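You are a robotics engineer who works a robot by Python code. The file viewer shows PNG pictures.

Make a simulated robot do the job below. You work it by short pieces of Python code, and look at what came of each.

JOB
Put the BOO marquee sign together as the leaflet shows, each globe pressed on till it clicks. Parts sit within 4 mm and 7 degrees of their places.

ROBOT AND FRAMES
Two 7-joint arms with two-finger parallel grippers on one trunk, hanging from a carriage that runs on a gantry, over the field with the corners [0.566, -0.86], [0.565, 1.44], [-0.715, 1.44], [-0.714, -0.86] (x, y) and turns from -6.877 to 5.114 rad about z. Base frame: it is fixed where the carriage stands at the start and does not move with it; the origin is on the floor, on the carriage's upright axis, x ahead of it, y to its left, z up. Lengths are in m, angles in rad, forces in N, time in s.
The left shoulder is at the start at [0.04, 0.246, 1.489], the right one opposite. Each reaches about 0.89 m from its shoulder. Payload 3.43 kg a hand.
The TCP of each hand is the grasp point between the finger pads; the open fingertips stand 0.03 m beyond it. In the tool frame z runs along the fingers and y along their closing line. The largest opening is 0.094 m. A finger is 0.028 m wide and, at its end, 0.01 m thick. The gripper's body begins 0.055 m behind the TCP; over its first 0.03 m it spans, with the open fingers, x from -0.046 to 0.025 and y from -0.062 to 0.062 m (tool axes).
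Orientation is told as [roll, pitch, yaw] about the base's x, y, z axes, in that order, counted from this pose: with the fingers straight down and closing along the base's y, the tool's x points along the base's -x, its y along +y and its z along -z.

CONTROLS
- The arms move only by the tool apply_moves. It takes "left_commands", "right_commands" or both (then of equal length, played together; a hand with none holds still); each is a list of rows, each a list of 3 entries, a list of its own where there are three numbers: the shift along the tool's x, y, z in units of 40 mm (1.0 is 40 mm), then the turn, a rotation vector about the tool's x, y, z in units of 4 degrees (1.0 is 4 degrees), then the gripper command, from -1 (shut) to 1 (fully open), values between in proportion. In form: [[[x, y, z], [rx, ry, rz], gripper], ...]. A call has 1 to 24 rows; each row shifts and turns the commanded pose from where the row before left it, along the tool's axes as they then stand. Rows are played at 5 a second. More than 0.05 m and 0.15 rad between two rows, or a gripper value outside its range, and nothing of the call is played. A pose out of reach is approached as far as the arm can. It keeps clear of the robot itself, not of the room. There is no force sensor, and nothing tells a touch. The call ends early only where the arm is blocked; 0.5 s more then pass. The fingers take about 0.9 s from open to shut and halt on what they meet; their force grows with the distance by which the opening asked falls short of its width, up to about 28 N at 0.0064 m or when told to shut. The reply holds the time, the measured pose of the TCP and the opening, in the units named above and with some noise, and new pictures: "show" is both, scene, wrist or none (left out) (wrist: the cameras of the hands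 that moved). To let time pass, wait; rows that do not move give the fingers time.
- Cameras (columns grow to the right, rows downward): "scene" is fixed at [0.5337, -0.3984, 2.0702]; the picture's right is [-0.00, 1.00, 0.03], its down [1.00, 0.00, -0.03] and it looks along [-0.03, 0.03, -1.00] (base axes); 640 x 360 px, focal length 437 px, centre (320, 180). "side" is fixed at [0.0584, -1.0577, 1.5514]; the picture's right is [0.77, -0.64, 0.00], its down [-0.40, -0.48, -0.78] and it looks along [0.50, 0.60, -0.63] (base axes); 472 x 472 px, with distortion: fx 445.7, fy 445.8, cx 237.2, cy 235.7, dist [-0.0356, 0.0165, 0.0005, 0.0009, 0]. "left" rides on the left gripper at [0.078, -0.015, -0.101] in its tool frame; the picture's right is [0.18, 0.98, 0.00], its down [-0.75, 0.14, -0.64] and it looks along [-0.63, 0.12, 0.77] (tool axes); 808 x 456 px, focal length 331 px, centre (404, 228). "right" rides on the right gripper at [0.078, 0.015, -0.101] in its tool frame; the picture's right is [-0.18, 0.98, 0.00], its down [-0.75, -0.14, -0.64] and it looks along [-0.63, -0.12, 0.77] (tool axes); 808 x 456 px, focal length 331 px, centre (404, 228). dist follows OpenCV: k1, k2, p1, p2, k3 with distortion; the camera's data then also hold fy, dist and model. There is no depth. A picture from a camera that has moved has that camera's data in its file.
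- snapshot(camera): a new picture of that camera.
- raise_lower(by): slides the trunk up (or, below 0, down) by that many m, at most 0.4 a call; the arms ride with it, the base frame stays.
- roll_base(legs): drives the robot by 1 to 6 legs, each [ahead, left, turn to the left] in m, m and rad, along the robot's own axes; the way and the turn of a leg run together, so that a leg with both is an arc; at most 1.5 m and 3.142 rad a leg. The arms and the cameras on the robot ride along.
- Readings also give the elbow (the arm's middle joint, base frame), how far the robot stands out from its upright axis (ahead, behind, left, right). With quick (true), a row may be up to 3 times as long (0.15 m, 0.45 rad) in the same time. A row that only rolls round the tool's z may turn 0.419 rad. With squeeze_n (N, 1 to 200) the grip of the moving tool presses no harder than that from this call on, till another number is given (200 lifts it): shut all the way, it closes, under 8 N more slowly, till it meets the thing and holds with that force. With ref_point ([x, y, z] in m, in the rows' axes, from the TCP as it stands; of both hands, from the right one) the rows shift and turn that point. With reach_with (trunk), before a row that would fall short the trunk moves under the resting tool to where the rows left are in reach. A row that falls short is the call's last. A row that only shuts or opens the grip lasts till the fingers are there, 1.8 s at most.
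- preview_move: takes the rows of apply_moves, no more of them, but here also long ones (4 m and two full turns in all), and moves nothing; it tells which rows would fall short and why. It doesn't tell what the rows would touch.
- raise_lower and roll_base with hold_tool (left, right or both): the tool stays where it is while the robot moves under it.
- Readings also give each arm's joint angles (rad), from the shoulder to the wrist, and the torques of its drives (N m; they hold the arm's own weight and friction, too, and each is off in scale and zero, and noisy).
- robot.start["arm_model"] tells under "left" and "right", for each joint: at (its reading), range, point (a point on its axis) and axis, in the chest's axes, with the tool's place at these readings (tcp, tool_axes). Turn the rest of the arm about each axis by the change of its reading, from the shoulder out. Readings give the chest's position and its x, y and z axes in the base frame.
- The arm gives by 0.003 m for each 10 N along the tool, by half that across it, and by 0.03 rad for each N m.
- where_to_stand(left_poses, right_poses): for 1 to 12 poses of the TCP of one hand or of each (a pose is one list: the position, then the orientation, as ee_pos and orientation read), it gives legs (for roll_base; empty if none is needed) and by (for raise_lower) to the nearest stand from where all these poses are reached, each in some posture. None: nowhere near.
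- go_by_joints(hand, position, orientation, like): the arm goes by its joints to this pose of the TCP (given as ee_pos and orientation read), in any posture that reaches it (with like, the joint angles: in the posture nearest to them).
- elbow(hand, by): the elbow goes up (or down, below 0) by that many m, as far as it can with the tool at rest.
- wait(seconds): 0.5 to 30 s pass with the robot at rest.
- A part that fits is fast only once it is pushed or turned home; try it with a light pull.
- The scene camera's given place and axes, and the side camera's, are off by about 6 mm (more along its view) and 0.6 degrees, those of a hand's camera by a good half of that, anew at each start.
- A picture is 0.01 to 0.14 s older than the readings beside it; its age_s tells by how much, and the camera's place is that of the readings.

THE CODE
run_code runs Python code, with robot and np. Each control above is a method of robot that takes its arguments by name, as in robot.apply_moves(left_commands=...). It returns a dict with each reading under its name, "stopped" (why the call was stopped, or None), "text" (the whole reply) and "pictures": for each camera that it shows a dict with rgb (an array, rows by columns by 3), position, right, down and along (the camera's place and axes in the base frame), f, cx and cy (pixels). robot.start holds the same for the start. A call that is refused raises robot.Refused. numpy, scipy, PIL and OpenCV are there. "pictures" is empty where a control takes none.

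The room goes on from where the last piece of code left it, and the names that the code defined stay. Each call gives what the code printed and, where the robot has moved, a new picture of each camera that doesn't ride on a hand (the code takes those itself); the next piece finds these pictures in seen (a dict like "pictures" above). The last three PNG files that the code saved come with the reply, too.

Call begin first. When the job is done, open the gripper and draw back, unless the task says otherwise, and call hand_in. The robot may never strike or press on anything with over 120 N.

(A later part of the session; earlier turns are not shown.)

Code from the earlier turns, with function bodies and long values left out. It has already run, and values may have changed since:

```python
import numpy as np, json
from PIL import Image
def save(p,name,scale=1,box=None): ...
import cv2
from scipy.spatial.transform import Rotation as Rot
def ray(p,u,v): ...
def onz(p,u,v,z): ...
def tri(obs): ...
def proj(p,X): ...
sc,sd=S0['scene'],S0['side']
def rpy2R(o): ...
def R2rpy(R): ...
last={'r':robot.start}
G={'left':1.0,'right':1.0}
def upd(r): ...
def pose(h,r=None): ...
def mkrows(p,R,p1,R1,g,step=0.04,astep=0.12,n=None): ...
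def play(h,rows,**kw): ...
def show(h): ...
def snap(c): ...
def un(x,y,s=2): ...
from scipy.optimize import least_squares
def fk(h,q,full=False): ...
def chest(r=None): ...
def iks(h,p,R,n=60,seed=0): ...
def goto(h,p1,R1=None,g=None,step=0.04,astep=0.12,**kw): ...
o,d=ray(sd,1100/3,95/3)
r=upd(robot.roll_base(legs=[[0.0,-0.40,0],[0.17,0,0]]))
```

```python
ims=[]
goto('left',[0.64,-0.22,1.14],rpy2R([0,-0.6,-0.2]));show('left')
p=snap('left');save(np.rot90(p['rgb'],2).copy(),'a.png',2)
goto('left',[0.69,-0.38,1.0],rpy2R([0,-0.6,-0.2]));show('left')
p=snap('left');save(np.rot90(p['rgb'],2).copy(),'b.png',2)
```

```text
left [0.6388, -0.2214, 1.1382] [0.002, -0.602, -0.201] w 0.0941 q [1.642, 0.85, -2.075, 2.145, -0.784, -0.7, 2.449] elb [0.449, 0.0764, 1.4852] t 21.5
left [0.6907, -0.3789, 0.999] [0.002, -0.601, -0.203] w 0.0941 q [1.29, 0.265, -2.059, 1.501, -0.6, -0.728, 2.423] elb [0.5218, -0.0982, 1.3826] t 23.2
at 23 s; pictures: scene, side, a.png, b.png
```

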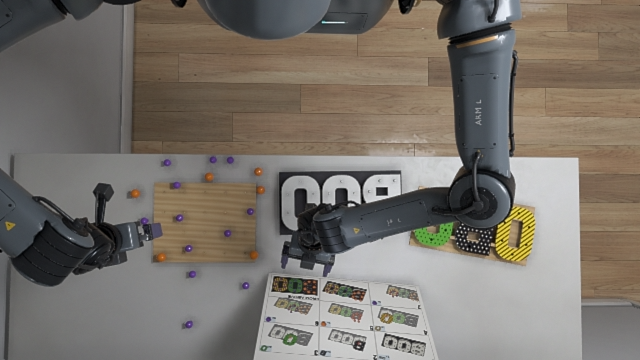

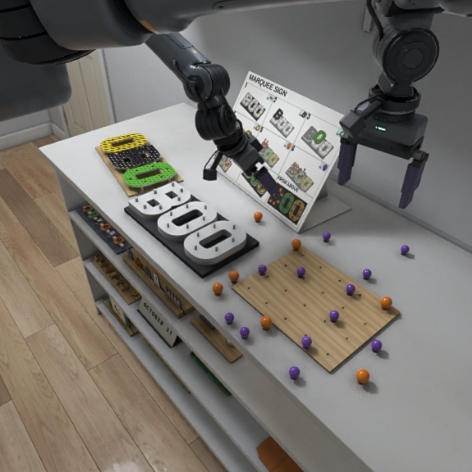

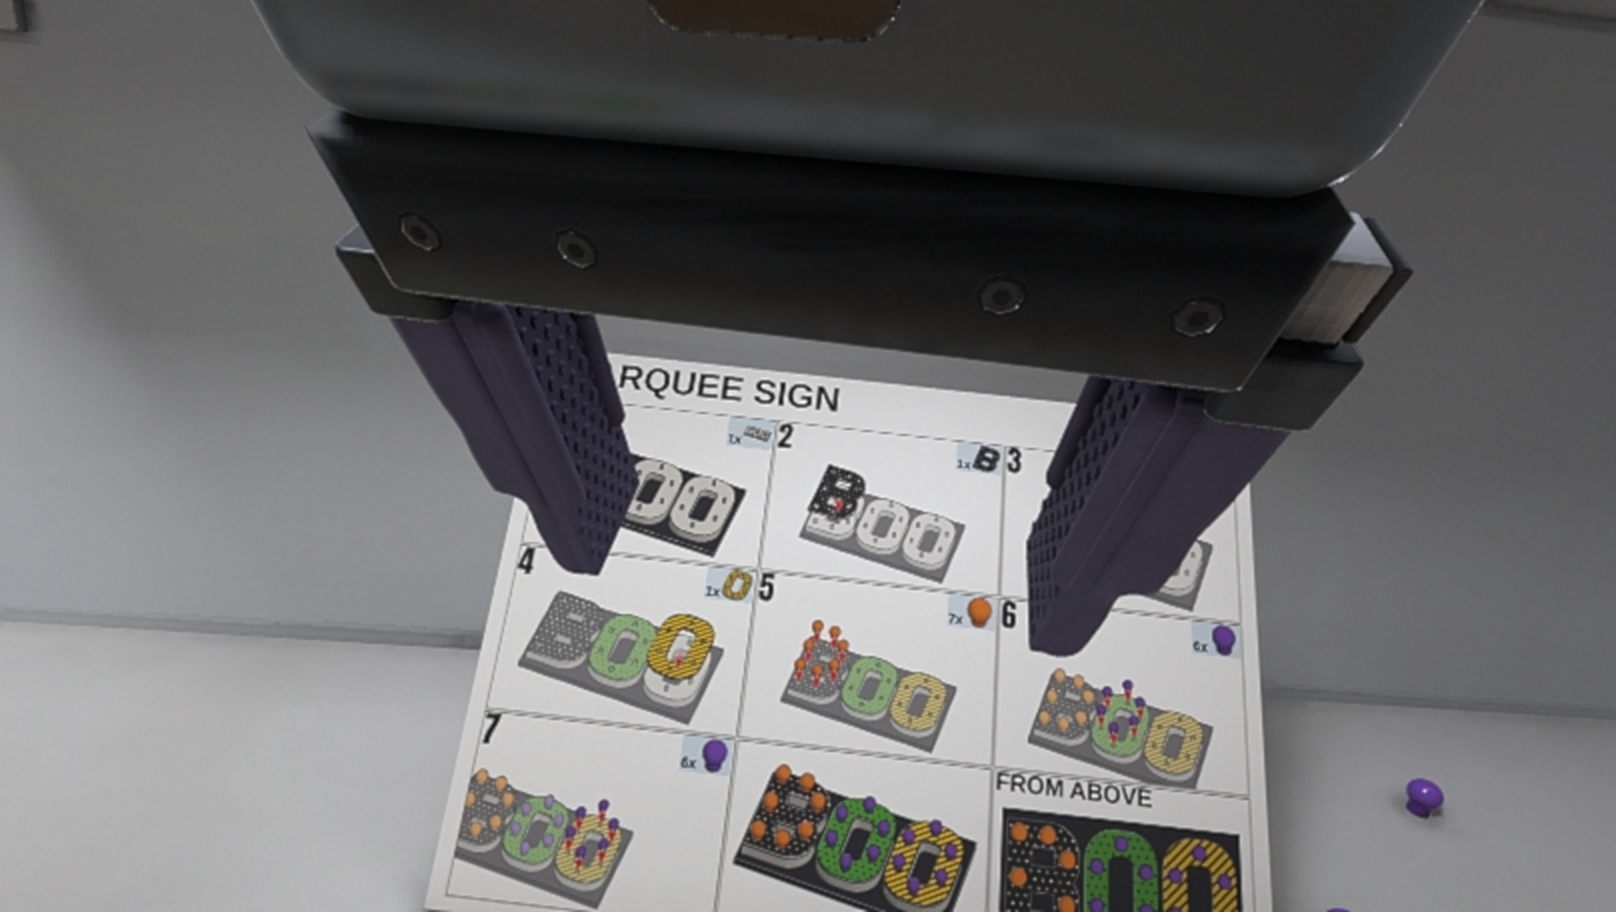

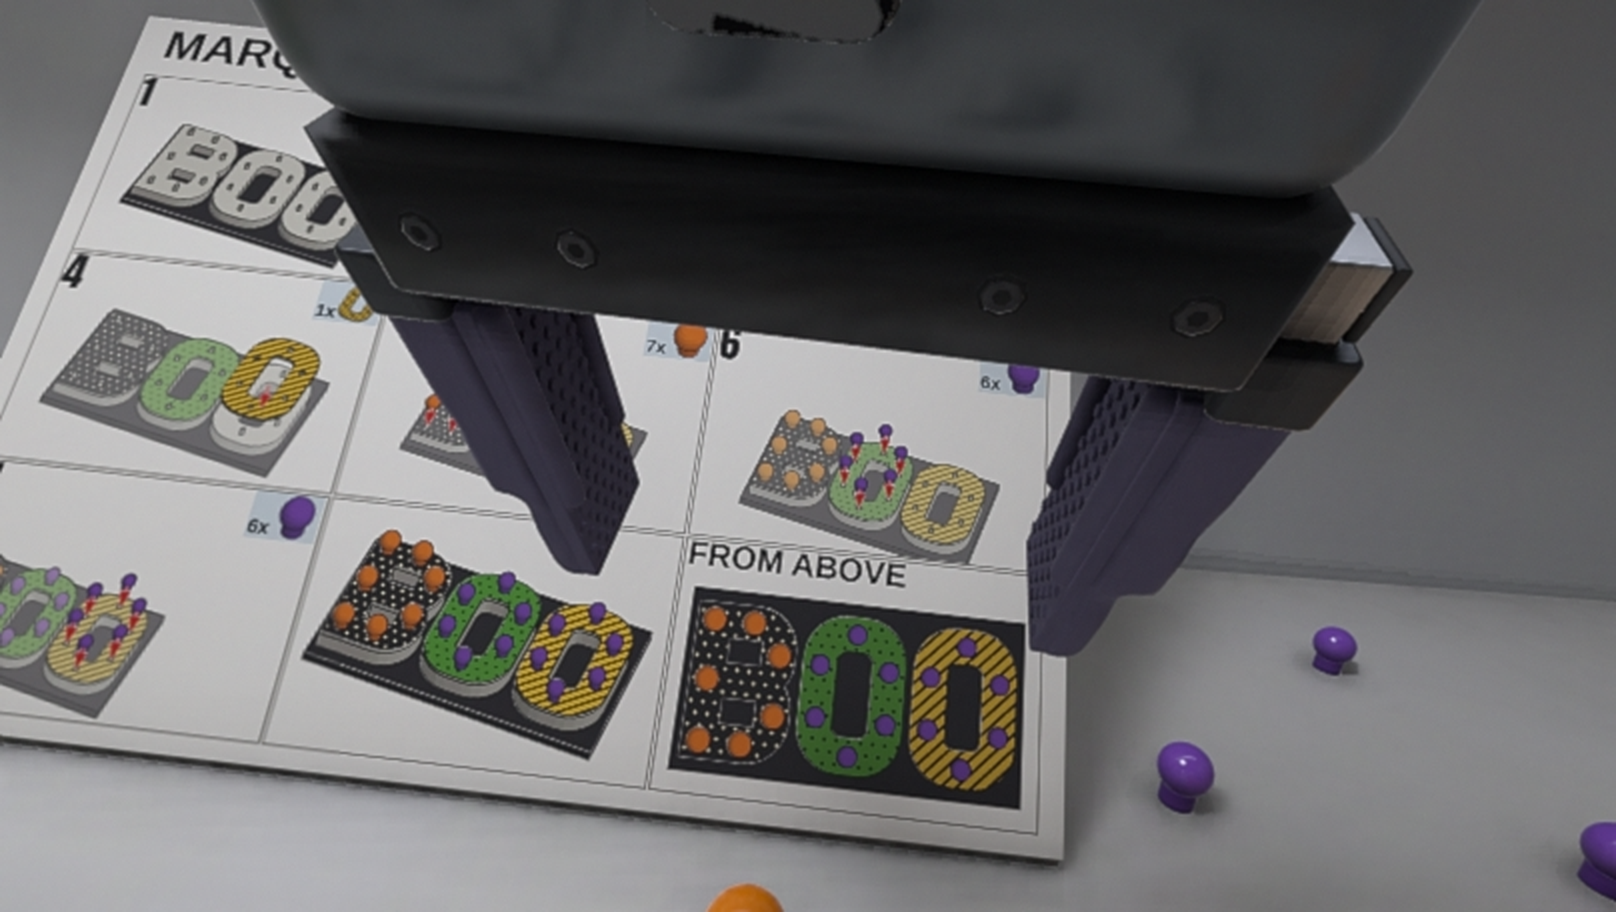

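```python
goto('left',[0.58,-0.31,1.02],rpy2R([0,0,-0.2]));show('left')
r=robot.snapshot(camera='left');print(r.keys())
P=[];C=[]
for i in range(12):
    r=upd(robot.wait(seconds=0.5));P.append(r['left_ee_pos']+r['left_orientation']+r['left_joint angles'])
    p=snap('left');C.append(np.r_[p['position'],p['right'],p['down'],p['along']])
P=np.array(P);C=np.array(C);np.set_printoptions(precision=4,suppress=True,linewidth=170)
print(P);print(P.std(0));print(C.std(0));print(C[:4])
Rm=rpy2R(P.mean(0)[3:6]);print(Rm.T@(C.mean(0)[:3]-P.mean(0)[:3]),Rm.T@C.mean(0)[3:].reshape(3,3).T)
save(np.rot90(p['rgb'],2).copy(),'a.png',2)
```

```text
left [0.5806, -0.3092, 1.0223] [-0.004, -0.001, -0.194] w 0.0941 q [1.354, 0.396, -1.923, 1.67, -1.15, -0.239, 2.642] elb [0.5181, -0.0555, 1.4044] t 24.9
dict_keys(['stopped', 'text', 'taken', 'pictures'])
[[ 0.5808 -0.3093  1.022  -0.002  -0.001  -0.195   1.353   0.394  -1.923   1.669  -1.15   -0.239   2.642 ]
 [ 0.5809 -0.3093  1.022  -0.002  -0.001  -0.195   1.353   0.394  -1.923   1.669  -1.15   -0.239   2.642 ]
 [ 0.5809 -0.3093  1.022  -0.002  -0.001  -0.195   1.353   0.394  -1.923   1.669  -1.15   -0.239   2.642 ]
 [ 0.5809 -0.3093  1.022  -0.002  -0.001  -0.195   1.353   0.394  -1.923   1.669  -1.15   -0.239   2.642 ]
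 [ 0.5809 -0.3093  1.022  -0.002  -0.001  -0.195   1.353   0.394  -1.923   1.669  -1.15   -0.239   2.642 ]
 [ 0.5809 -0.3093  1.022  -0.002  -0.001  -0.195   1.353   0.394  -1.923   1.669  -1.15   -0.239   2.642 ]
 [ 0.5809 -0.3093  1.022  -0.002  -0.001  -0.195   1.353   0.394  -1.923   1.669  -1.15   -0.239   2.642 ]
 [ 0.5809 -0.3093  1.022  -0.002  -0.001  -0.195   1.353   0.394  -1.923   1.669  -1.15   -0.239   2.642 ]
 [ 0.5809 -0.3093  1.022  -0.002  -0.001  -0.195   1.353   0.394  -1.923   1.669  -1.15   -0.239   2.642 ]
 [ 0.5809 -0.3093  1.022  -0.002  -0.001  -0.195   1.353   0.394  -1.923   1.669  -1.15   -0.239   2.642 ]
 [ 0.5809 -0.3093  1.022  -0.002  -0.001  -0.195   1.353   0.394  -1.923   1.669  -1.15   -0.239   2.642 ]
 [ 0.5809 -0.3093  1.022  -0.002  -0.001  -0.195   1.353   0.394  -1.923   1.669  -1.15   -0.239   2.642 ]]
[0. 0. 0. 0. 0. 0. 0. 0. 0. 0. 0. 0. 0.]
[0.     0.     0.     0.     0.     0.     0.0001 0.     0.0001 0.0001 0.     0.0001]
[[ 0.5018 -0.3094  1.1223  0.0099  0.9999 -0.0051  0.7663 -0.0043  0.6424  0.6423 -0.0102 -0.7664]
 [ 0.5019 -0.3095  1.1222  0.0099  0.9999 -0.0052  0.7661 -0.0043  0.6427  0.6426 -0.0103 -0.7661]
 [ 0.5019 -0.3095  1.1222  0.0099  0.9999 -0.0052  0.7661 -0.0043  0.6427  0.6427 -0.0103 -0.7661]
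 [ 0.5019 -0.3094  1.1222  0.0099  0.9999 -0.0052  0.7661 -0.0042  0.6427  0.6427 -0.0102 -0.7661]]
[ 0.0774 -0.0156 -0.1003] [[ 0.184  -0.7531 -0.6317]
 [ 0.9829  0.143   0.116 ]
 [ 0.003  -0.6422  0.7665]]
at 31 s; pictures: scene, side, a.png
```

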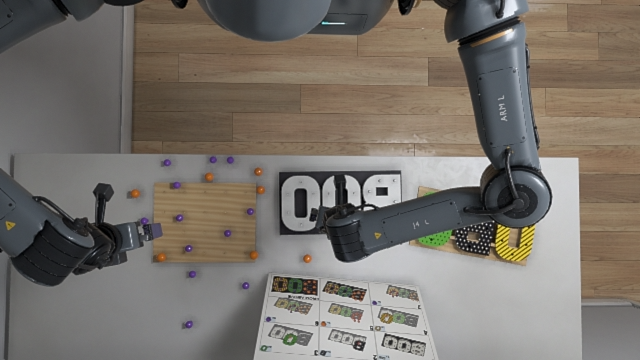

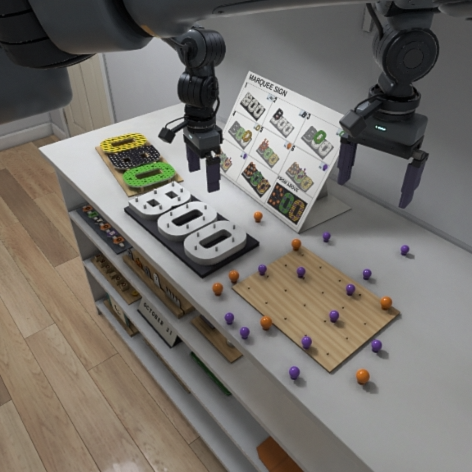

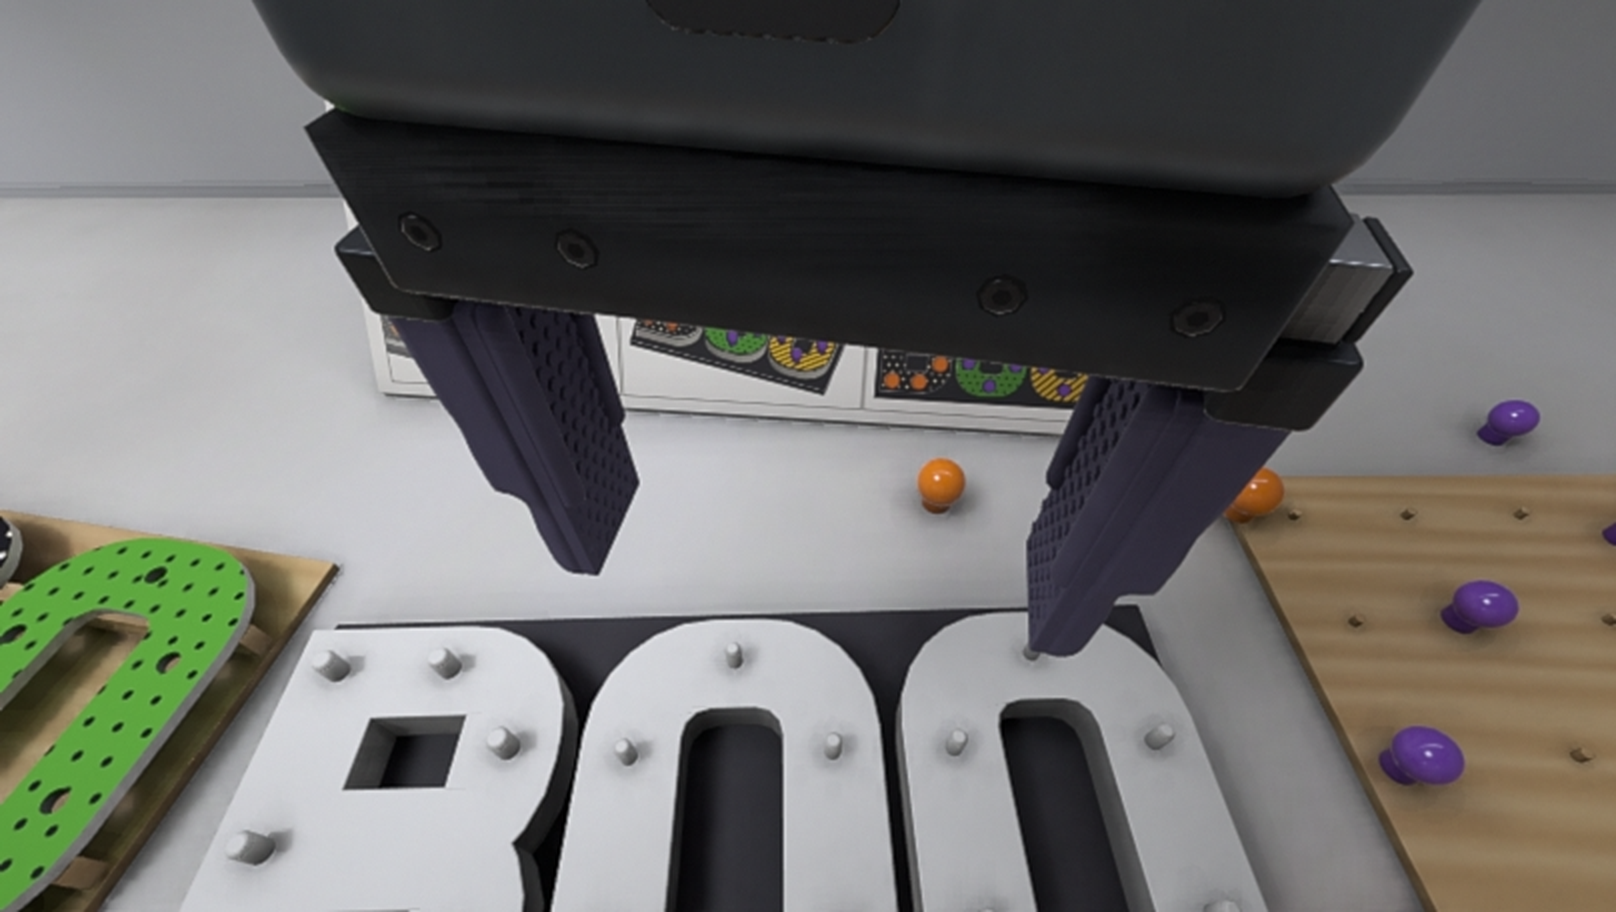

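```python
import pickle
CAMN={'left':dict(t=np.array([0.078,-0.015,-0.101]),R=np.array([[0.184,0.9829,0],[-0.7535,0.141,-0.642],[-0.631,0.118,0.7667]]).T),
      'right':dict(t=np.array([0.078,0.015,-0.101]),R=np.array([[-0.184,0.9829,0],[-0.7535,-0.141,-0.642],[-0.631,-0.118,0.7667]]).T)}
for h in CAMN:
    U,_,Vt=np.linalg.svd(CAMN[h]['R']);CAMN[h]['R']=U@Vt
def viewpose(h,X,dist,rpy,uv=(404,110)):
    R=rpy2R(rpy);d=np.array([(uv[0]-404)/331.2,(uv[1]-228)/331.2,1]);d/=np.linalg.norm(d)
    c=np.asarray(X)-dist*(R@CAMN[h]['R']@d)
    return c-R@CAMN[h]['t'],R
def shot(h,settle=0.5):
    r=upd(robot.wait(seconds=settle));p=dict(snap(h));p['r']={k:v for k,v in r.items() if k not in('pictures','text')};p['h']=h
    return p
def sheet(ps,name,cols=3,s=0.66,rot=True):
    ims=[cv2.resize(np.rot90(p['rgb'],2) if rot else p['rgb'],None,fx=s,fy=s,interpolation=cv2.INTER_AREA) for p in ps]
    while len(ims)%cols: ims.append(np.zeros_like(ims[0]))
    Image.fromarray(np.vstack([np.hstack(ims[i:i+cols]) for i in range(0,len(ims),cols)])).save(name)
print(onz(sc,475,228,0.865),onz(sc,434,220,0.865),onz(sc,514,234,0.865))
VF=[]
Xf=np.array([0.62,0.06,0.865])
for dist,rpy in [(0.3,[0,0,-0.2]),(0.24,[0,0.25,-0.2]),(0.24,[0,-0.25,-0.3]),(0.25,[0,0,-0.9]),(0.25,[0,0,-1.6]),(0.33,[0,0,-1.6]),(0.25,[0.0,0,-2.3]),(0.25,[0,0,-3.0]),(0.25,[0,0.25,-2.0])]:
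    p1,R1=viewpose('left',Xf,dist,rpy);print(p1.round(3),end=' ')
    ok=goto('left',p1,R1);show('left')
    VF.append(shot('left'))
    if not ok: break
sheet(VF,'a.png')
```

```text
[0.6341 0.0679 0.865 ] [ 0.6117 -0.0468  0.865 ] [0.651  0.1775 0.865 ]
[0.595 0.061 1.045] NOT REACHED left [0.5952 0.0608 1.0453] err 0.0044 0.005 []
left [0.5991, 0.0592, 1.0442] [0.002, 0.001, -0.205] w 0.0941 q [1.492, 1.143, -2.044, 1.567, -1.028, -0.031, 1.798] elb [0.3701, 0.1401, 1.4624] t 33.5
at 34 s; pictures: scene, side, a.png
```

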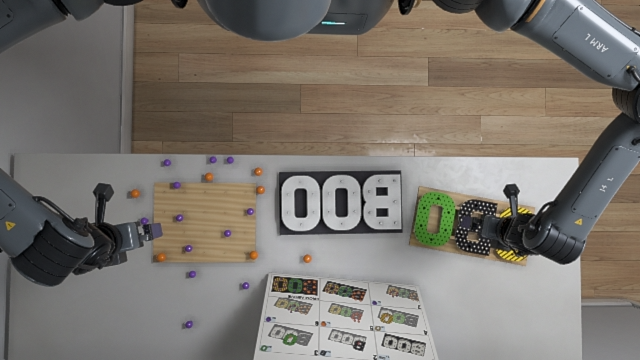

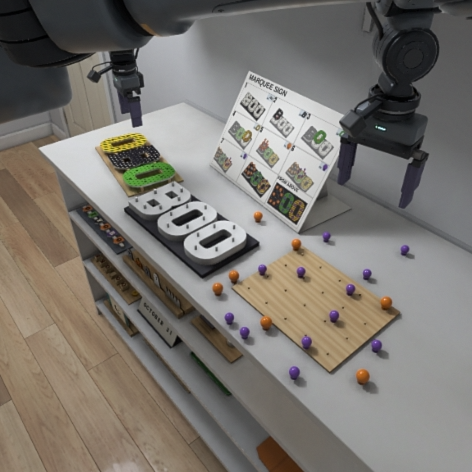

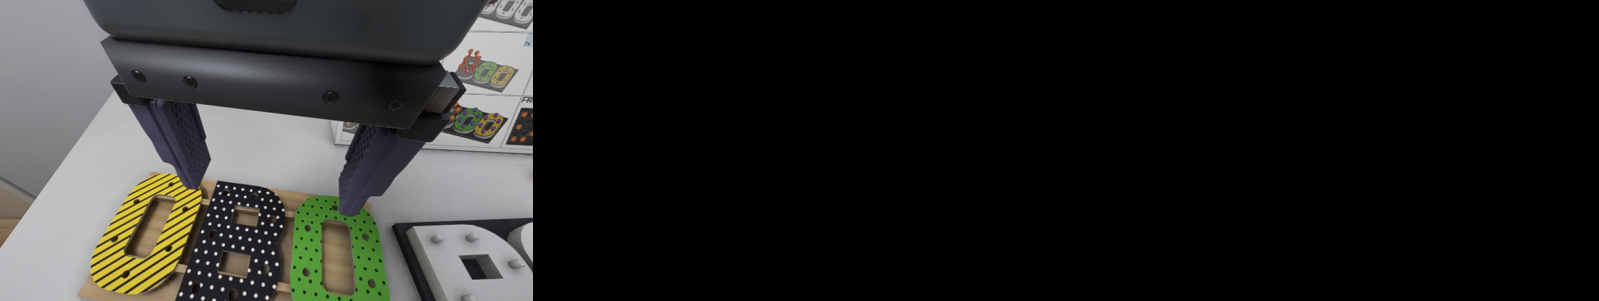

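```python
def goto(h,p1,R1=None,g=None,step=0.04,astep=0.12,tol=0.008,**kw):
    p,R=pose(h)
    if R1 is None: R1=R
    if g is not None: G[h]=g
    r=play(h,mkrows(p,R,p1,R1,G[h],step,astep),**kw)
    p,R=pose(h);e=np.linalg.norm(p-np.asarray(p1));a=np.linalg.norm(Rot.from_matrix(R.T@R1).as_rotvec())
    if e>tol or a>0.04 or 'out of reach' in r['text'] or r.get('stopped'):
        print('NOT REACHED',h,np.round(p1,4),'err',round(e,4),round(a,3),[l for l in r['text'].split('\n') if 'reach' in l]); return False
    return True
for dist,rpy in [(0.24,[0,0.25,-0.2]),(0.24,[0,-0.25,-0.3]),(0.25,[0,0,-0.9]),(0.25,[0,0,-1.6]),(0.33,[0,0,-1.6]),(0.25,[0.0,0,-2.3]),(0.25,[0,0,-3.0]),(0.25,[0,0.25,-2.0])]:
    p1,R1=viewpose('left',Xf,dist,rpy);print(p1.round(3),end=' ')
    ok=goto('left',p1,R1);show('left')
    VF.append(shot('left'))
    if not ok: break
sheet(VF,'a.png')
```

```text
[0.646 0.054 0.986] left [0.6409, 0.053, 0.9875] [-0.007, 0.254, -0.195] w 0.0941 q [1.347, 0.7, -2.128, 0.951, -1.145, 0.281, 1.702] elb [0.4704, 0.0394, 1.4119] t 35.0
[0.587 0.07  0.984] left [0.5891, 0.073, 0.9838] [0.001, -0.251, -0.3] w 0.0941 q [1.299, 1.25, -2.077, 1.587, -0.555, -0.099, 1.574] elb [0.3297, 0.1528, 1.4392] t 37.0
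[0.615 0.065 0.998] left [0.614, 0.0649, 0.9969] [0.0, 0.001, -0.904] w 0.0941 q [1.449, 1.023, -2.164, 1.408, -0.873, 0.042, 1.094] elb [0.3987, 0.1174, 1.4474] t 39.3
[0.619 0.067 0.998] left [0.6191, 0.0661, 0.9991] [0.0, 0.0, -1.6] w 0.0941 q [1.484, 1.005, -2.211, 1.396, -0.857, 0.068, 0.41] elb [0.4063, 0.1129, 1.4519] t 41.3
[0.615 0.095 1.073] left [0.6135, 0.0966, 1.0752] [0.002, -0.002, -1.607] w 0.0941 q [1.655, 1.147, -2.18, 1.494, -1.038, 0.073, 0.33] elb [0.3678, 0.1392, 1.4825] t 42.9
[0.624 0.066 0.998] left [0.6246, 0.0653, 0.997] [0.0, 0.002, -2.301] w 0.0941 q [1.454, 0.998, -2.169, 1.372, -0.873, 0.065, -0.304] elb [0.4063, 0.1131, 1.446] t 45.1
[0.627 0.062 0.998] left [0.6288, 0.0603, 1.0006] [0.0, -0.002, -2.996] w 0.0941 q [1.449, 0.974, -2.18, 1.353, -0.86, 0.073, -0.99] elb [0.4147, 0.1053, 1.4524] t 47.2
[0.608 0.037 0.996] left [0.6097, 0.038, 0.9948] [0.006, 0.246, -1.997] w 0.0941 q [1.328, 1.018, -2.016, 1.571, -0.942, -0.372, 0.127] elb [0.4, 0.1136, 1.4306] t 50.0
at 50 s; pictures: scene, side, a.png
```

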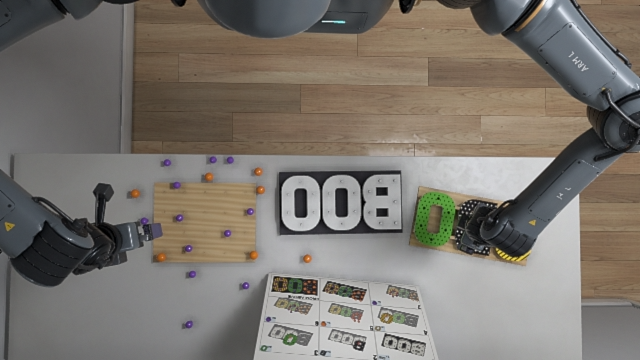

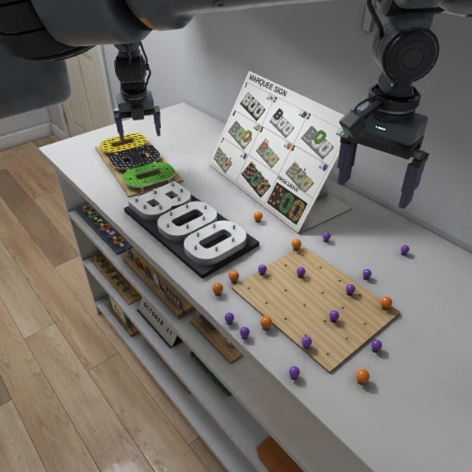

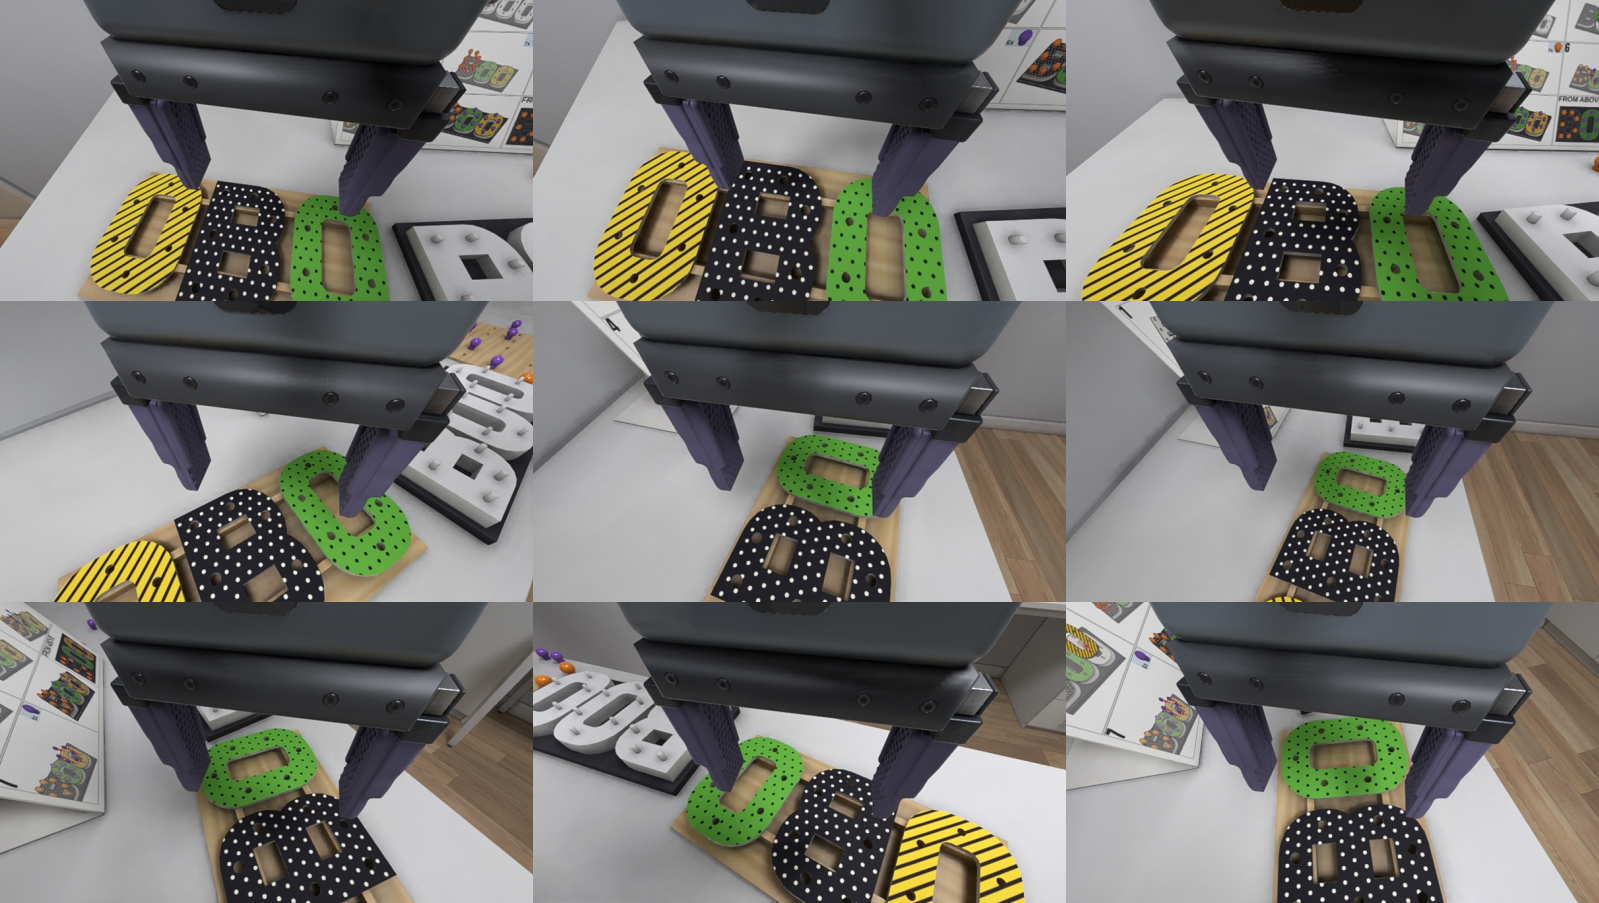

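```python
def rect(p,x0,x1,y0,y1,z,res=0.0005,interp=cv2.INTER_CUBIC):
    # image: rows go along -x (far at top), cols along -y (robot's view)
    xs=np.arange(x1,x0,-res);ys=np.arange(y1,y0,-res)
    X,Y=np.meshgrid(xs,ys,indexing='ij');uv=proj(p,np.stack([X,Y,np.full_like(X,z)],-1)).astype(np.float32)
    return cv2.remap(p['rgb'],uv[...,0],uv[...,1],interp)
def grid(ims,name,cols=3):
    ims=list(ims)
    while len(ims)%cols: ims.append(np.zeros_like(ims[0]))
    Image.fromarray(np.vstack([np.hstack(ims[i:i+cols]) for i in range(0,len(ims),cols)])).save(name)
box=(0.50,0.72,-0.13,0.16)
gm=lambda im:((im[...,1].astype(int)-im[...,0]>30)&(im[...,1].astype(int)-im[...,2]>30)).astype(np.float32)
for z in np.arange(0.845,0.885,0.004):
    ms=np.array([gm(rect(p,*box,z,0.001)) for p in VF[3:]]);print(round(z,3),round(float((ms.mean(0)**2).sum()/ms.mean(0).sum()),3),end='; ')
grid([rect(p,*box,0.865,0.0006) for p in VF],'a.png')
```

```text
0.845 0.768; 0.849 0.779; 0.853 0.791; 0.857 0.806; 0.861 0.822; 0.865 0.839; 0.869 0.855; 0.873 0.865; 0.877 0.868; 0.881 0.865; 0.885 0.854;
at 50 s; pictures: a.png
```

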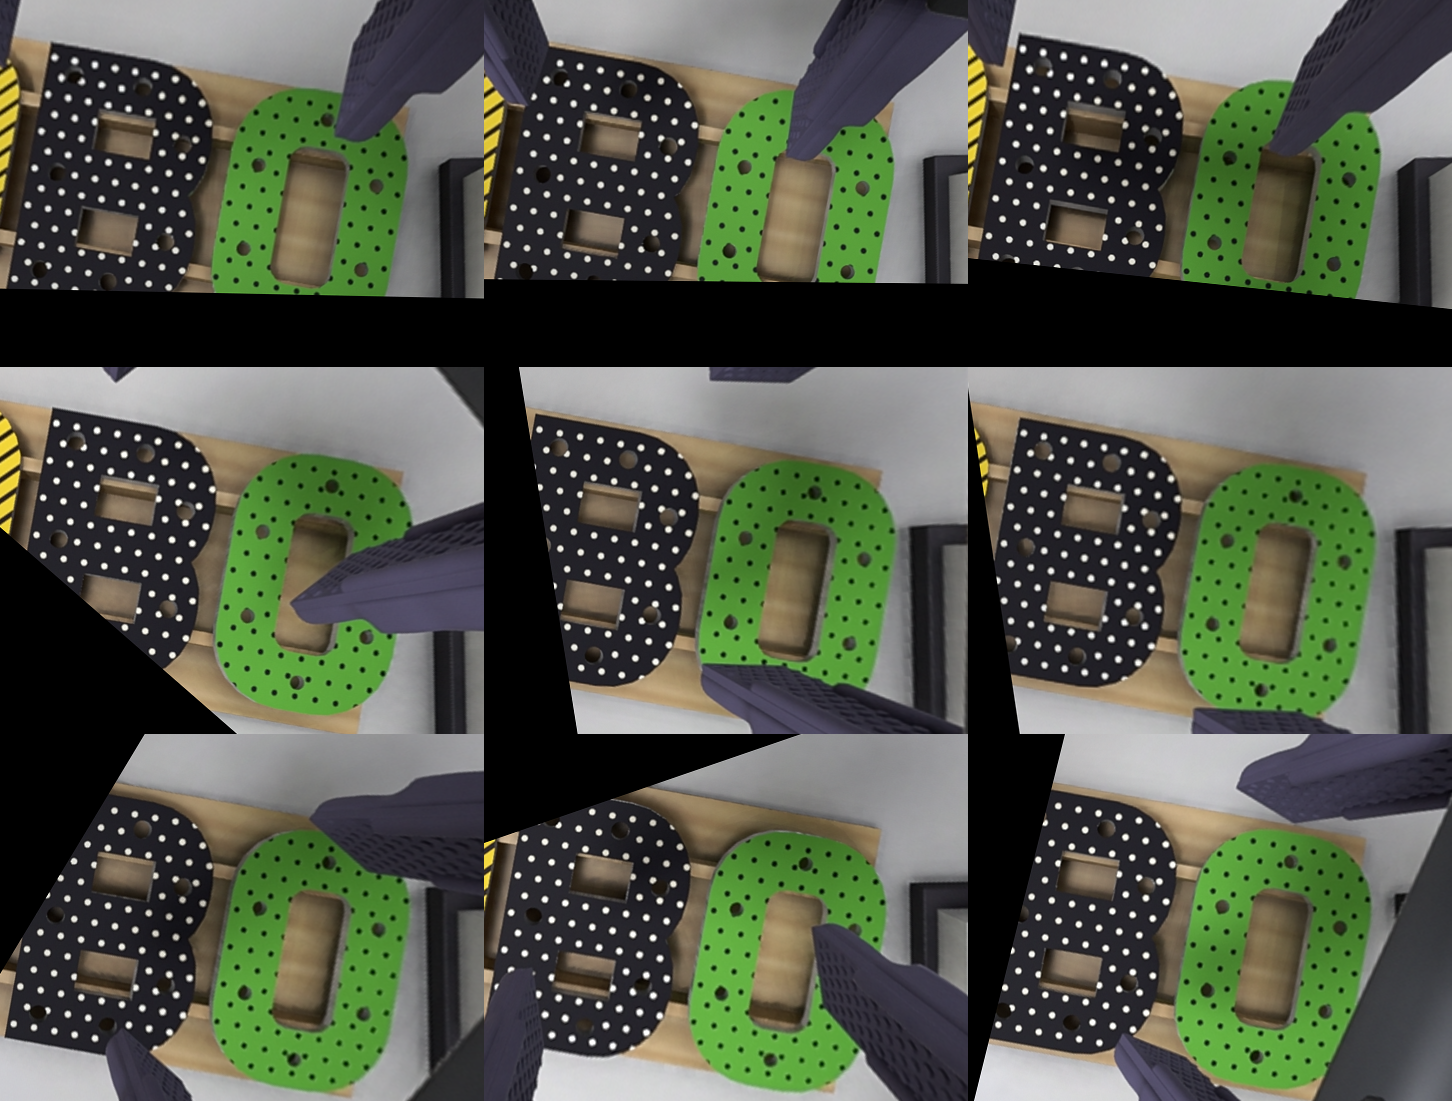

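```python
from scipy import ndimage as ndi
from scipy.spatial import cKDTree
def dots(p,box,z,res=0.00025):
    im=rect(p,*box,z,res).astype(np.float32);out=[]
    g=im.mean(2)
    # white dots on black
    k=cv2.getStructuringElement(cv2.MORPH_ELLIPSE,(27,27))
    op=cv2.morphologyEx(cv2.GaussianBlur(g,(0,0),1.5),cv2.MORPH_OPEN,k);th=g-op
    gg=im[...,1];cl=cv2.morphologyEx(cv2.GaussianBlur(gg,(0,0),1.5),cv2.MORPH_CLOSE,k);bh=cl-gg
    green=(im[...,1]-im[...,0]>25)&(im[...,1]-im[...,2]>25)
    for kind,m,w in (('w',(th>80)&(op<70),th),('g',(bh>0.4*cl)&(cl>80),bh)):
        lab,n=ndi.label(m)
        for i,sl in enumerate(ndi.find_objects(lab)):
            mm=lab[sl]==i+1;a=mm.sum()*res*res*1e6
            if not(4<a<22): continue
            yy,xx=np.nonzero(mm);ev=np.linalg.eigvalsh(np.cov(np.stack([yy,xx])))
            if ev[1]>1.6*ev[0]: continue
            cy,cx=yy.mean()+sl[0].start,xx.mean()+sl[1].start
            ang=np.arange(16)*np.pi/8;ry=np.round(cy+13*np.sin(ang)).astype(int);rx=np.round(cx+13*np.cos(ang)).astype(int)
            if ry.min()<0 or rx.min()<0 or ry.max()>=g.shape[0] or rx.max()>=g.shape[1]: continue
            if kind=='g' and not green[ry,rx].all(): continue
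            if kind=='w' and (g[ry,rx].max()>75 or g[ry,rx].min()<3): continue
            X=np.array([box[1]-cy*res,box[3]-cx*res,z]);out.append((kind,X,proj(p,X),a))
    return out
D=[dots(p,box,0.877) for p in VF];print([len(d) for d in D])
import matplotlib;matplotlib.use('Agg');import matplotlib.pyplot as plt
plt.figure(figsize=(14,11))
for d in D: 
    X=np.array([e[1] for e in d]);plt.plot(-X[:,1],X[:,0],'.')
plt.axis('equal');plt.tight_layout();plt.savefig('a.png');plt.close()
```

```text
[122, 106, 107, 107, 105, 129, 127, 119, 122]
Traceback (most recent call last):
  File "code16", line 27, in <module>
    import matplotlib;matplotlib.use('Agg');import matplotlib.pyplot as plt
    ^^^^^^^^^^^^^^^^^
ModuleNotFoundError: No module named 'matplotlib'
at 50 s; pictures: none, as the robot has not moved
```

```python
def match(D,ref=5,thr=0.0025):
    pts=[e[1][:2].copy() for e in D[ref]];kinds=[e[0] for e in D[ref]];obs=[(ref,j,e[2]) for j,e in enumerate(D[ref])]
    for i,d in enumerate(D):
        if i==ref: continue
        X=np.array([e[1][:2] for e in d]);T=cKDTree(np.array(pts));best=None
        for dx in np.arange(-0.006,0.0061,0.001):
            for dy in np.arange(-0.006,0.0061,0.001):
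                dd,_=T.query(X+[dx,dy]);s=np.exp(-(dd/0.0012)**2).sum()
                if best is None or s>best[0]: best=(s,dx,dy)
        Y=X+best[1:]
        for it in range(3):
            dd,j=T.query(Y);ok=dd<thr
            A=np.c_[X,np.ones(len(X))];M=np.linalg.lstsq(A[ok],np.array(pts)[j[ok]],rcond=None)[0];Y=A@M
        dd,j=T.query(Y);print(i,np.round(best,4),(dd<0.001).sum(),len(X))
        for k,e in enumerate(d):
            if dd[k]<0.001: obs.append((i,j[k],e[2]))
            elif dd[k]>0.004: pts.append(Y[k]);kinds.append(e[0]);obs.append((i,len(pts)-1,e[2]))
    cnt=np.bincount([o[1] for o in obs]);keep=np.nonzero(cnt>=3)[0];mp={k:i for i,k in enumerate(keep)}
    return np.array(pts)[keep],[kinds[k] for k in keep],[(i,mp[j],uv) for i,j,uv in obs if j in mp]
pts,kinds,obs=match(D)
def camRt(p): 
    R=np.array([p['right'],p['down'],p['along']]).T;U,_,Vt=np.linalg.svd(R);return U@Vt,np.array(p['position'],float)
def toolRt(p): return rpy2R(p['r'][p['h']+'_orientation']),np.array(p['r'][p['h']+'_ee_pos'])
# free cameras, planar points; gauge fixed loosely by the reported poses
vi=np.array([o[0] for o in obs]);pj=np.array([o[1] for o in obs]);UV=np.array([o[2] for o in obs])
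def BA(V,pts,vi,pj,UV,src,sp=0.0005,sr=0.002,z0=0.877,fitf=False):
    n=len(V);h=V[0]['h'];B=[]
    for p in V:
        if src=='cam':
            R,t=camRt(p);Rt=R@CAMN[h]['R'].T;B.append((Rt,t-Rt@CAMN[h]['t']))
        else: B.append(toolRt(p))
    def unpack(x):
        Rm=CAMN[h]['R']@Rot.from_rotvec(x[:3]).as_matrix();tm=CAMN[h]['t']+x[3:6]
        e=x[9:9+6*n].reshape(n,6);P=np.c_[x[9+6*n:].reshape(-1,2),np.full(len(pts),x[6])]
        Rs=np.array([Rot.from_rotvec(e[i,:3]).as_matrix()@B[i][0] for i in range(n)]);ts=np.array([B[i][1]+e[i,3:] for i in range(n)])
        return Rm,tm,e,P,Rs@Rm,ts+Rs@tm
    def f(x):
        Rm,tm,e,P,Rc,tc=unpack(x);Xc=np.einsum('nji,nj->ni',Rc[vi],P[pj]-tc[vi]);xy=Xc[:,:2]/Xc[:,2:]
        xy=xy*(1+x[8]*(xy**2).sum(1,keepdims=True))
        return np.r_[((xy*(331.2+x[7])+[404,228]-UV)/0.15).ravel(),(e/np.r_[[sr]*3,[sp]*3]).ravel(),x[:3]/0.01,x[3:6]/0.005,x[7]/(5 if fitf else 1e-3),x[8]/(0.05 if fitf else 1e-5)]
    x0=np.r_[np.zeros(6),z0,0,0,np.zeros(6*n),pts.ravel()]
    s=least_squares(f,x0,loss='soft_l1',f_scale=3,x_scale='jac',max_nfev=30)
    res=f(s.x)[:2*len(UV)]*0.15;cov=np.linalg.inv(s.jac.T@s.jac)
    print(src,'rms px',res.std().round(3),'mount',s.x[:9].round(5),'sd',np.sqrt(np.diag(cov))[:9].round(5))
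    u=unpack(s.x);print((u[2]*1000).round(2));return u
uc=BA(VF,pts,vi,pj,UV,'cam',fitf=True);ut=BA(VF,pts,vi,pj,UV,'tool',fitf=True)
```

```text
0 [93.4379 -0.001   0.004 ] 108 122
1 [78.7122 -0.003   0.005 ] 103 106
2 [83.0566 -0.002   0.003 ] 107 107
3 [88.834 -0.003  0.003] 105 107
4 [89.5502 -0.002   0.001 ] 105 105
6 [110.2077  -0.003    0.    ] 125 127
7 [100.2162  -0.004   -0.001 ] 118 119
8 [96.1321 -0.001   0.    ] 122 122
cam rms px 0.042 mount [-0.0018  0.0033  0.0015  0.0011  0.0015 -0.0019  0.8746  0.0295 -0.0016] sd [0.0008 0.0027 0.0033 0.0006 0.0004 0.0017 0.0012 0.3466 0.0007]
[[ 0.43 -2.08  1.19  0.74 -0.45  0.21]
 [-0.17 -1.01 -0.08  0.11  1.32  0.71]
 [-1.83 -0.43 -0.31 -0.12 -0.17  0.06]
 [ 0.08 -0.46 -0.74 -1.21  0.06 -0.52]
 [ 0.11 -0.63 -1.23 -0.35 -0.08 -0.56]
 [-0.55 -1.7   1.    0.52 -0.3   0.19]
 [ 3.05 -0.06 -1.39 -0.35  0.5  -0.66]
 [ 1.33 -0.94  0.62  0.2  -0.16  0.01]
 [ 0.55 -1.58  0.26  0.29 -0.42  0.54]]
tool rms px 0.043 mount [-0.0014  0.0057 -0.0014  0.0021  0.0014 -0.0063  0.8766  0.0299 -0.0015] sd [0.0008 0.0026 0.0032 0.0006 0.0004 0.0018 0.0013 0.3467 0.0007]
[[-1.52 -1.58  1.36 -0.14 -0.3   0.53]
 [-0.42 -1.64 -1.22 -0.3   0.72 -0.6 ]
 [-0.55 -0.05 -0.11 -0.51 -0.39 -0.45]
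 [-1.33  0.4  -0.87  0.08 -0.3   0.47]
 [ 0.13 -1.46  0.2   0.88  0.32  0.83]
 [ 2.09 -1.66 -0.72  0.99 -0.65 -0.32]
 [-0.6   0.52  1.78 -0.04 -0.17 -0.01]
 [ 0.39 -0.98 -0.54 -0.09  0.84 -0.87]
 [ 1.89 -0.86  0.22 -0.69  0.04  0.41]]
at 50 s; pictures: none, as the robot has not moved
```

```python
def rpyt(yaw,tx,ty): # yaw, then tilt about the tool's own axes
    return R2rpy(rpy2R([0,0,yaw])@Rot.from_rotvec([tx,ty,0]).as_matrix())
Xf=np.array([0.61,0.03,0.875])
L=[(0.25,-2.0,0,0.55),(0.25,-1.5,0.45,0.2),(0.25,-1.5,-0.45,0.2),(0.25,-1.4,0,-0.45),(0.22,-1.0,0,0.0),(0.25,-0.5,0,0.5),(0.25,-0.2,0.4,0.3),(0.25,-0.2,-0.4,0.3),(0.25,-0.2,0,-0.45),(0.22,0.2,0,0),(0.25,0.4,0,0.4),
   (0.25,-0.7,0.4,-0.3),(0.25,-2.2,-0.4,-0.2),(0.25,-2.8,0.4,0.2),(0.25,-3.1,0,0.5),(0.22,-3.4,0,0.1),(0.25,-2.6,0,-0.3),(0.22,-1.8,0,0.1)]
for dist,yaw,tx,ty in L:
    p1,R1=viewpose('left',Xf,dist,rpyt(yaw,tx,ty),uv=(404,95))
    pv=robot.preview_move(left_commands=mkrows(*pose('left'),p1,R1,1)[:24])['text']
    wr=p1-R1[:,2]*0.25
    if 'every row' not in pv or p1[2]<0.95 or (wr[0]>0.74 and wr[1]<-0.0): print('skip',yaw,tx,ty,p1.round(3),wr.round(3),pv[:80]);continue
    ok=goto('left',p1,R1);VF.append(shot('left'))
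    if not ok: break
print(len(VF));sheet(VF[9:],'a.png',4,0.5)
```

```text
skip -1.5 0.45 0.2 [0.671 0.006 0.995] [ 0.783 -0.034  1.215] left hand would fall short: row 7 (row 7: joint 3 at its end (1 is at the should
skip -0.5 0 0.5 [ 0.669 -0.002  0.994] [ 0.774 -0.059  1.213] every row is in reach
skip -0.2 0.4 0.3 [0.661 0.074 0.994] [0.75  0.153 1.214] left hand would fall short: row 8 (row 8: joint 3 at its end (1 is at the should
24
at 86 s; pictures: scene, side, a.png
```

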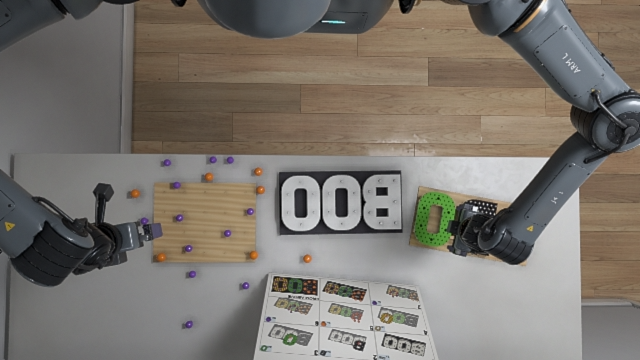

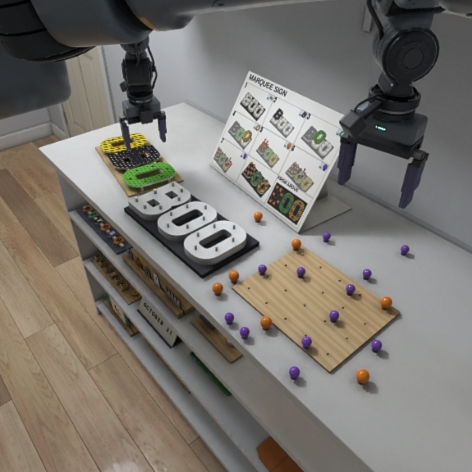

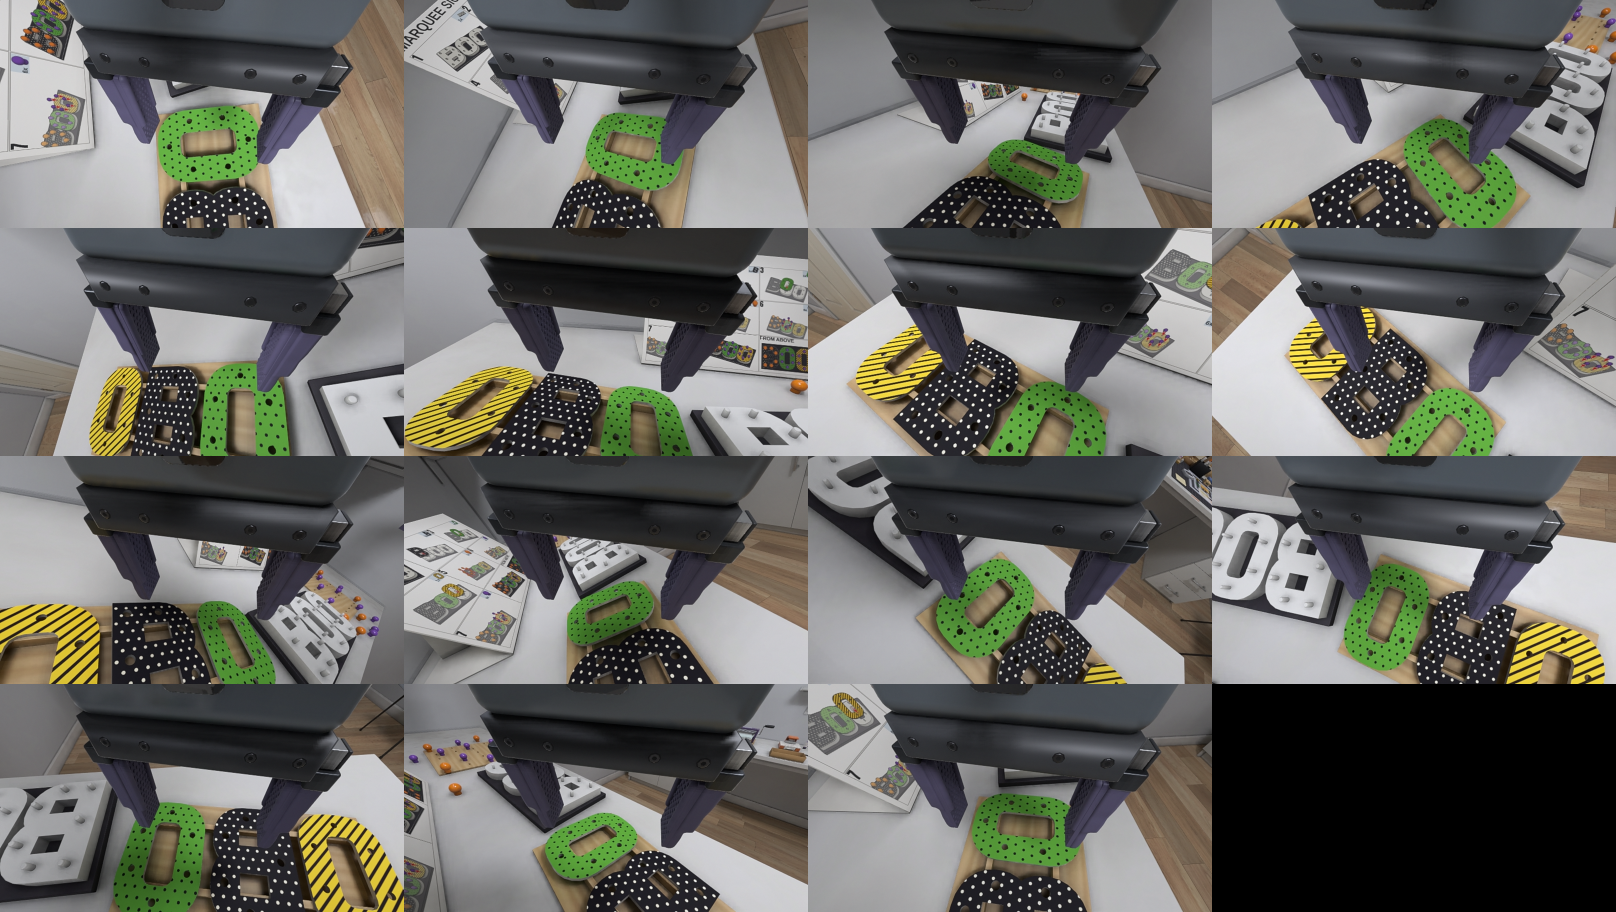

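```python
def givenmount(V):
    ts=[];Rs=[]
    for p in V:
        Rc,tc=camRt(p);Rt,tt=toolRt(p);ts.append(Rt.T@(tc-tt));Rs.append(Rt.T@Rc)
    Rm=Rot.from_matrix(np.array(Rs)).mean()
    print('given mount',np.mean(ts,0),np.std(ts,0),(Rm.inv()*Rot.from_matrix(np.array(Rs))).as_rotvec().std(0),Rot.from_matrix(CAMN[V[0]['h']]['R'].T@Rm.as_matrix()).as_rotvec())
    return Rm.as_matrix(),np.mean(ts,0)
Rg,tg=givenmount(VF)
CAMN['left']['R']=Rg
def toolboth(p):
    h=p['h'];R,t=camRt(p);R1=R@CAMN[h]['R'].T;R2,t2=toolRt(p)
    Rm=Rot.from_matrix(np.array([R1,R2])).mean().as_matrix()
    return Rm,0.5*(t-Rm@CAMN[h]['t']+t2)
D=[dots(p,box,0.8755) for p in VF];print([len(d) for d in D])
import io,contextlib
with contextlib.redirect_stdout(io.StringIO()): pts,kinds,obs=match(D)
vi=np.array([o[0] for o in obs]);pj=np.array([o[1] for o in obs]);UV=np.array([o[2] for o in obs]);print(np.bincount(vi))
_t=toolRt
for nm in ('cam','tool'):
    with contextlib.redirect_stdout(io.StringIO()) as s_: u=BA(VF,pts,vi,pj,UV,nm,sp=0.0005,sr=0.0012)
    print(s_.getvalue().split('\n')[0],u[2].std(0))
def toolRt(p,_f=_t): return p['both'] if 'both' in p else _f(p)
for p in VF: p['both']=toolboth(p)
ub=BA(VF,pts,vi,pj,UV,'tool',sp=0.0004,sr=0.001)
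```

```text
given mount [ 0.0775 -0.0147 -0.1006] [0.0011 0.0009 0.0009] [0.0015 0.0013 0.0016] [-0.0001  0.0001 -0.0002]
[120, 107, 108, 107, 104, 130, 127, 120, 122, 91, 82, 96, 87, 115, 117, 107, 113, 111, 99, 118, 112, 109, 115, 81]
[119 107 108 107 104 130 127 120 122  91  82  95  87 115 117 106 113 109  99 117 112 108 115  81]
cam rms px 0.047 mount [-0.0014  0.0028  0.0016  0.0009  0.0018 -0.0015  0.8747  0.0001 -0.    ] sd [0.0003 0.0006 0.0007 0.0003 0.0001 0.0009 0.0003 0.001  0.    ] [0.001  0.0008 0.0009 0.0006 0.0004 0.0005]
tool rms px 0.047 mount [-0.0014  0.0031  0.0013  0.0021  0.0016 -0.005   0.8754  0.0001 -0.    ] sd [0.0003 0.0006 0.0007 0.0003 0.0002 0.001  0.0003 0.001  0.    ] [0.001  0.0009 0.0013 0.0006 0.0005 0.0006]
tool rms px 0.047 mount [-0.0014  0.0029  0.0014  0.0015  0.0017 -0.0034  0.875   0.0001 -0.    ] sd [0.0003 0.0005 0.0006 0.0003 0.0001 0.0008 0.0003 0.001  0.    ]
[[-0.39 -1.39  1.2   0.42 -0.39  0.34]
 [-0.08 -0.61 -0.86  0.19  1.    0.04]
 [-1.29  0.04 -0.28 -0.4  -0.21 -0.19]
 [-0.49 -0.05 -0.78 -0.54 -0.14 -0.04]
 [-0.04 -1.05 -0.35  0.39  0.17  0.11]
 [ 0.39 -1.77  0.28  0.86 -0.35 -0.26]
 [ 0.77 -0.17  0.29 -0.13  0.09 -0.27]
 [ 0.34 -0.85  0.21  0.12  0.36 -0.46]
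 [ 0.89 -1.38  0.17 -0.19 -0.24  0.42]
 [ 0.53 -0.39  0.81  0.95  0.13  0.06]
 [-0.65  0.08  0.27 -0.03  0.09 -0.07]
 [ 0.04 -1.2   0.98 -0.44 -0.57 -0.23]
 [-1.35 -0.66 -0.64  0.21 -0.03 -0.51]
 [-0.55 -0.25  1.01 -0.03 -0.16  0.43]
 [-0.75 -0.85 -0.84 -0.27 -0.01 -0.24]
 [-0.12 -0.81 -1.19 -0.16  0.44 -0.04]
 [-0.57 -1.29 -0.77  0.1  -0.13 -0.06]
 [ 0.79  0.37 -0.68 -0.21 -0.09  0.37]
 [-1.55 -0.49 -0.07 -0.94  0.17  0.22]
 [ 0.79 -0.89 -0.42  0.01  0.08 -0.09]
 [ 0.43 -0.95 -0.08 -0.08  0.64  0.15]
 [ 1.24 -0.91  0.08 -0.08 -0.65 -0.12]
 [ 0.19  0.61  0.34 -0.12  0.26  0.03]
 [ 0.58 -1.97  0.65  0.53 -0.26  0.38]]
at 86 s; pictures: none, as the robot has not moved
```

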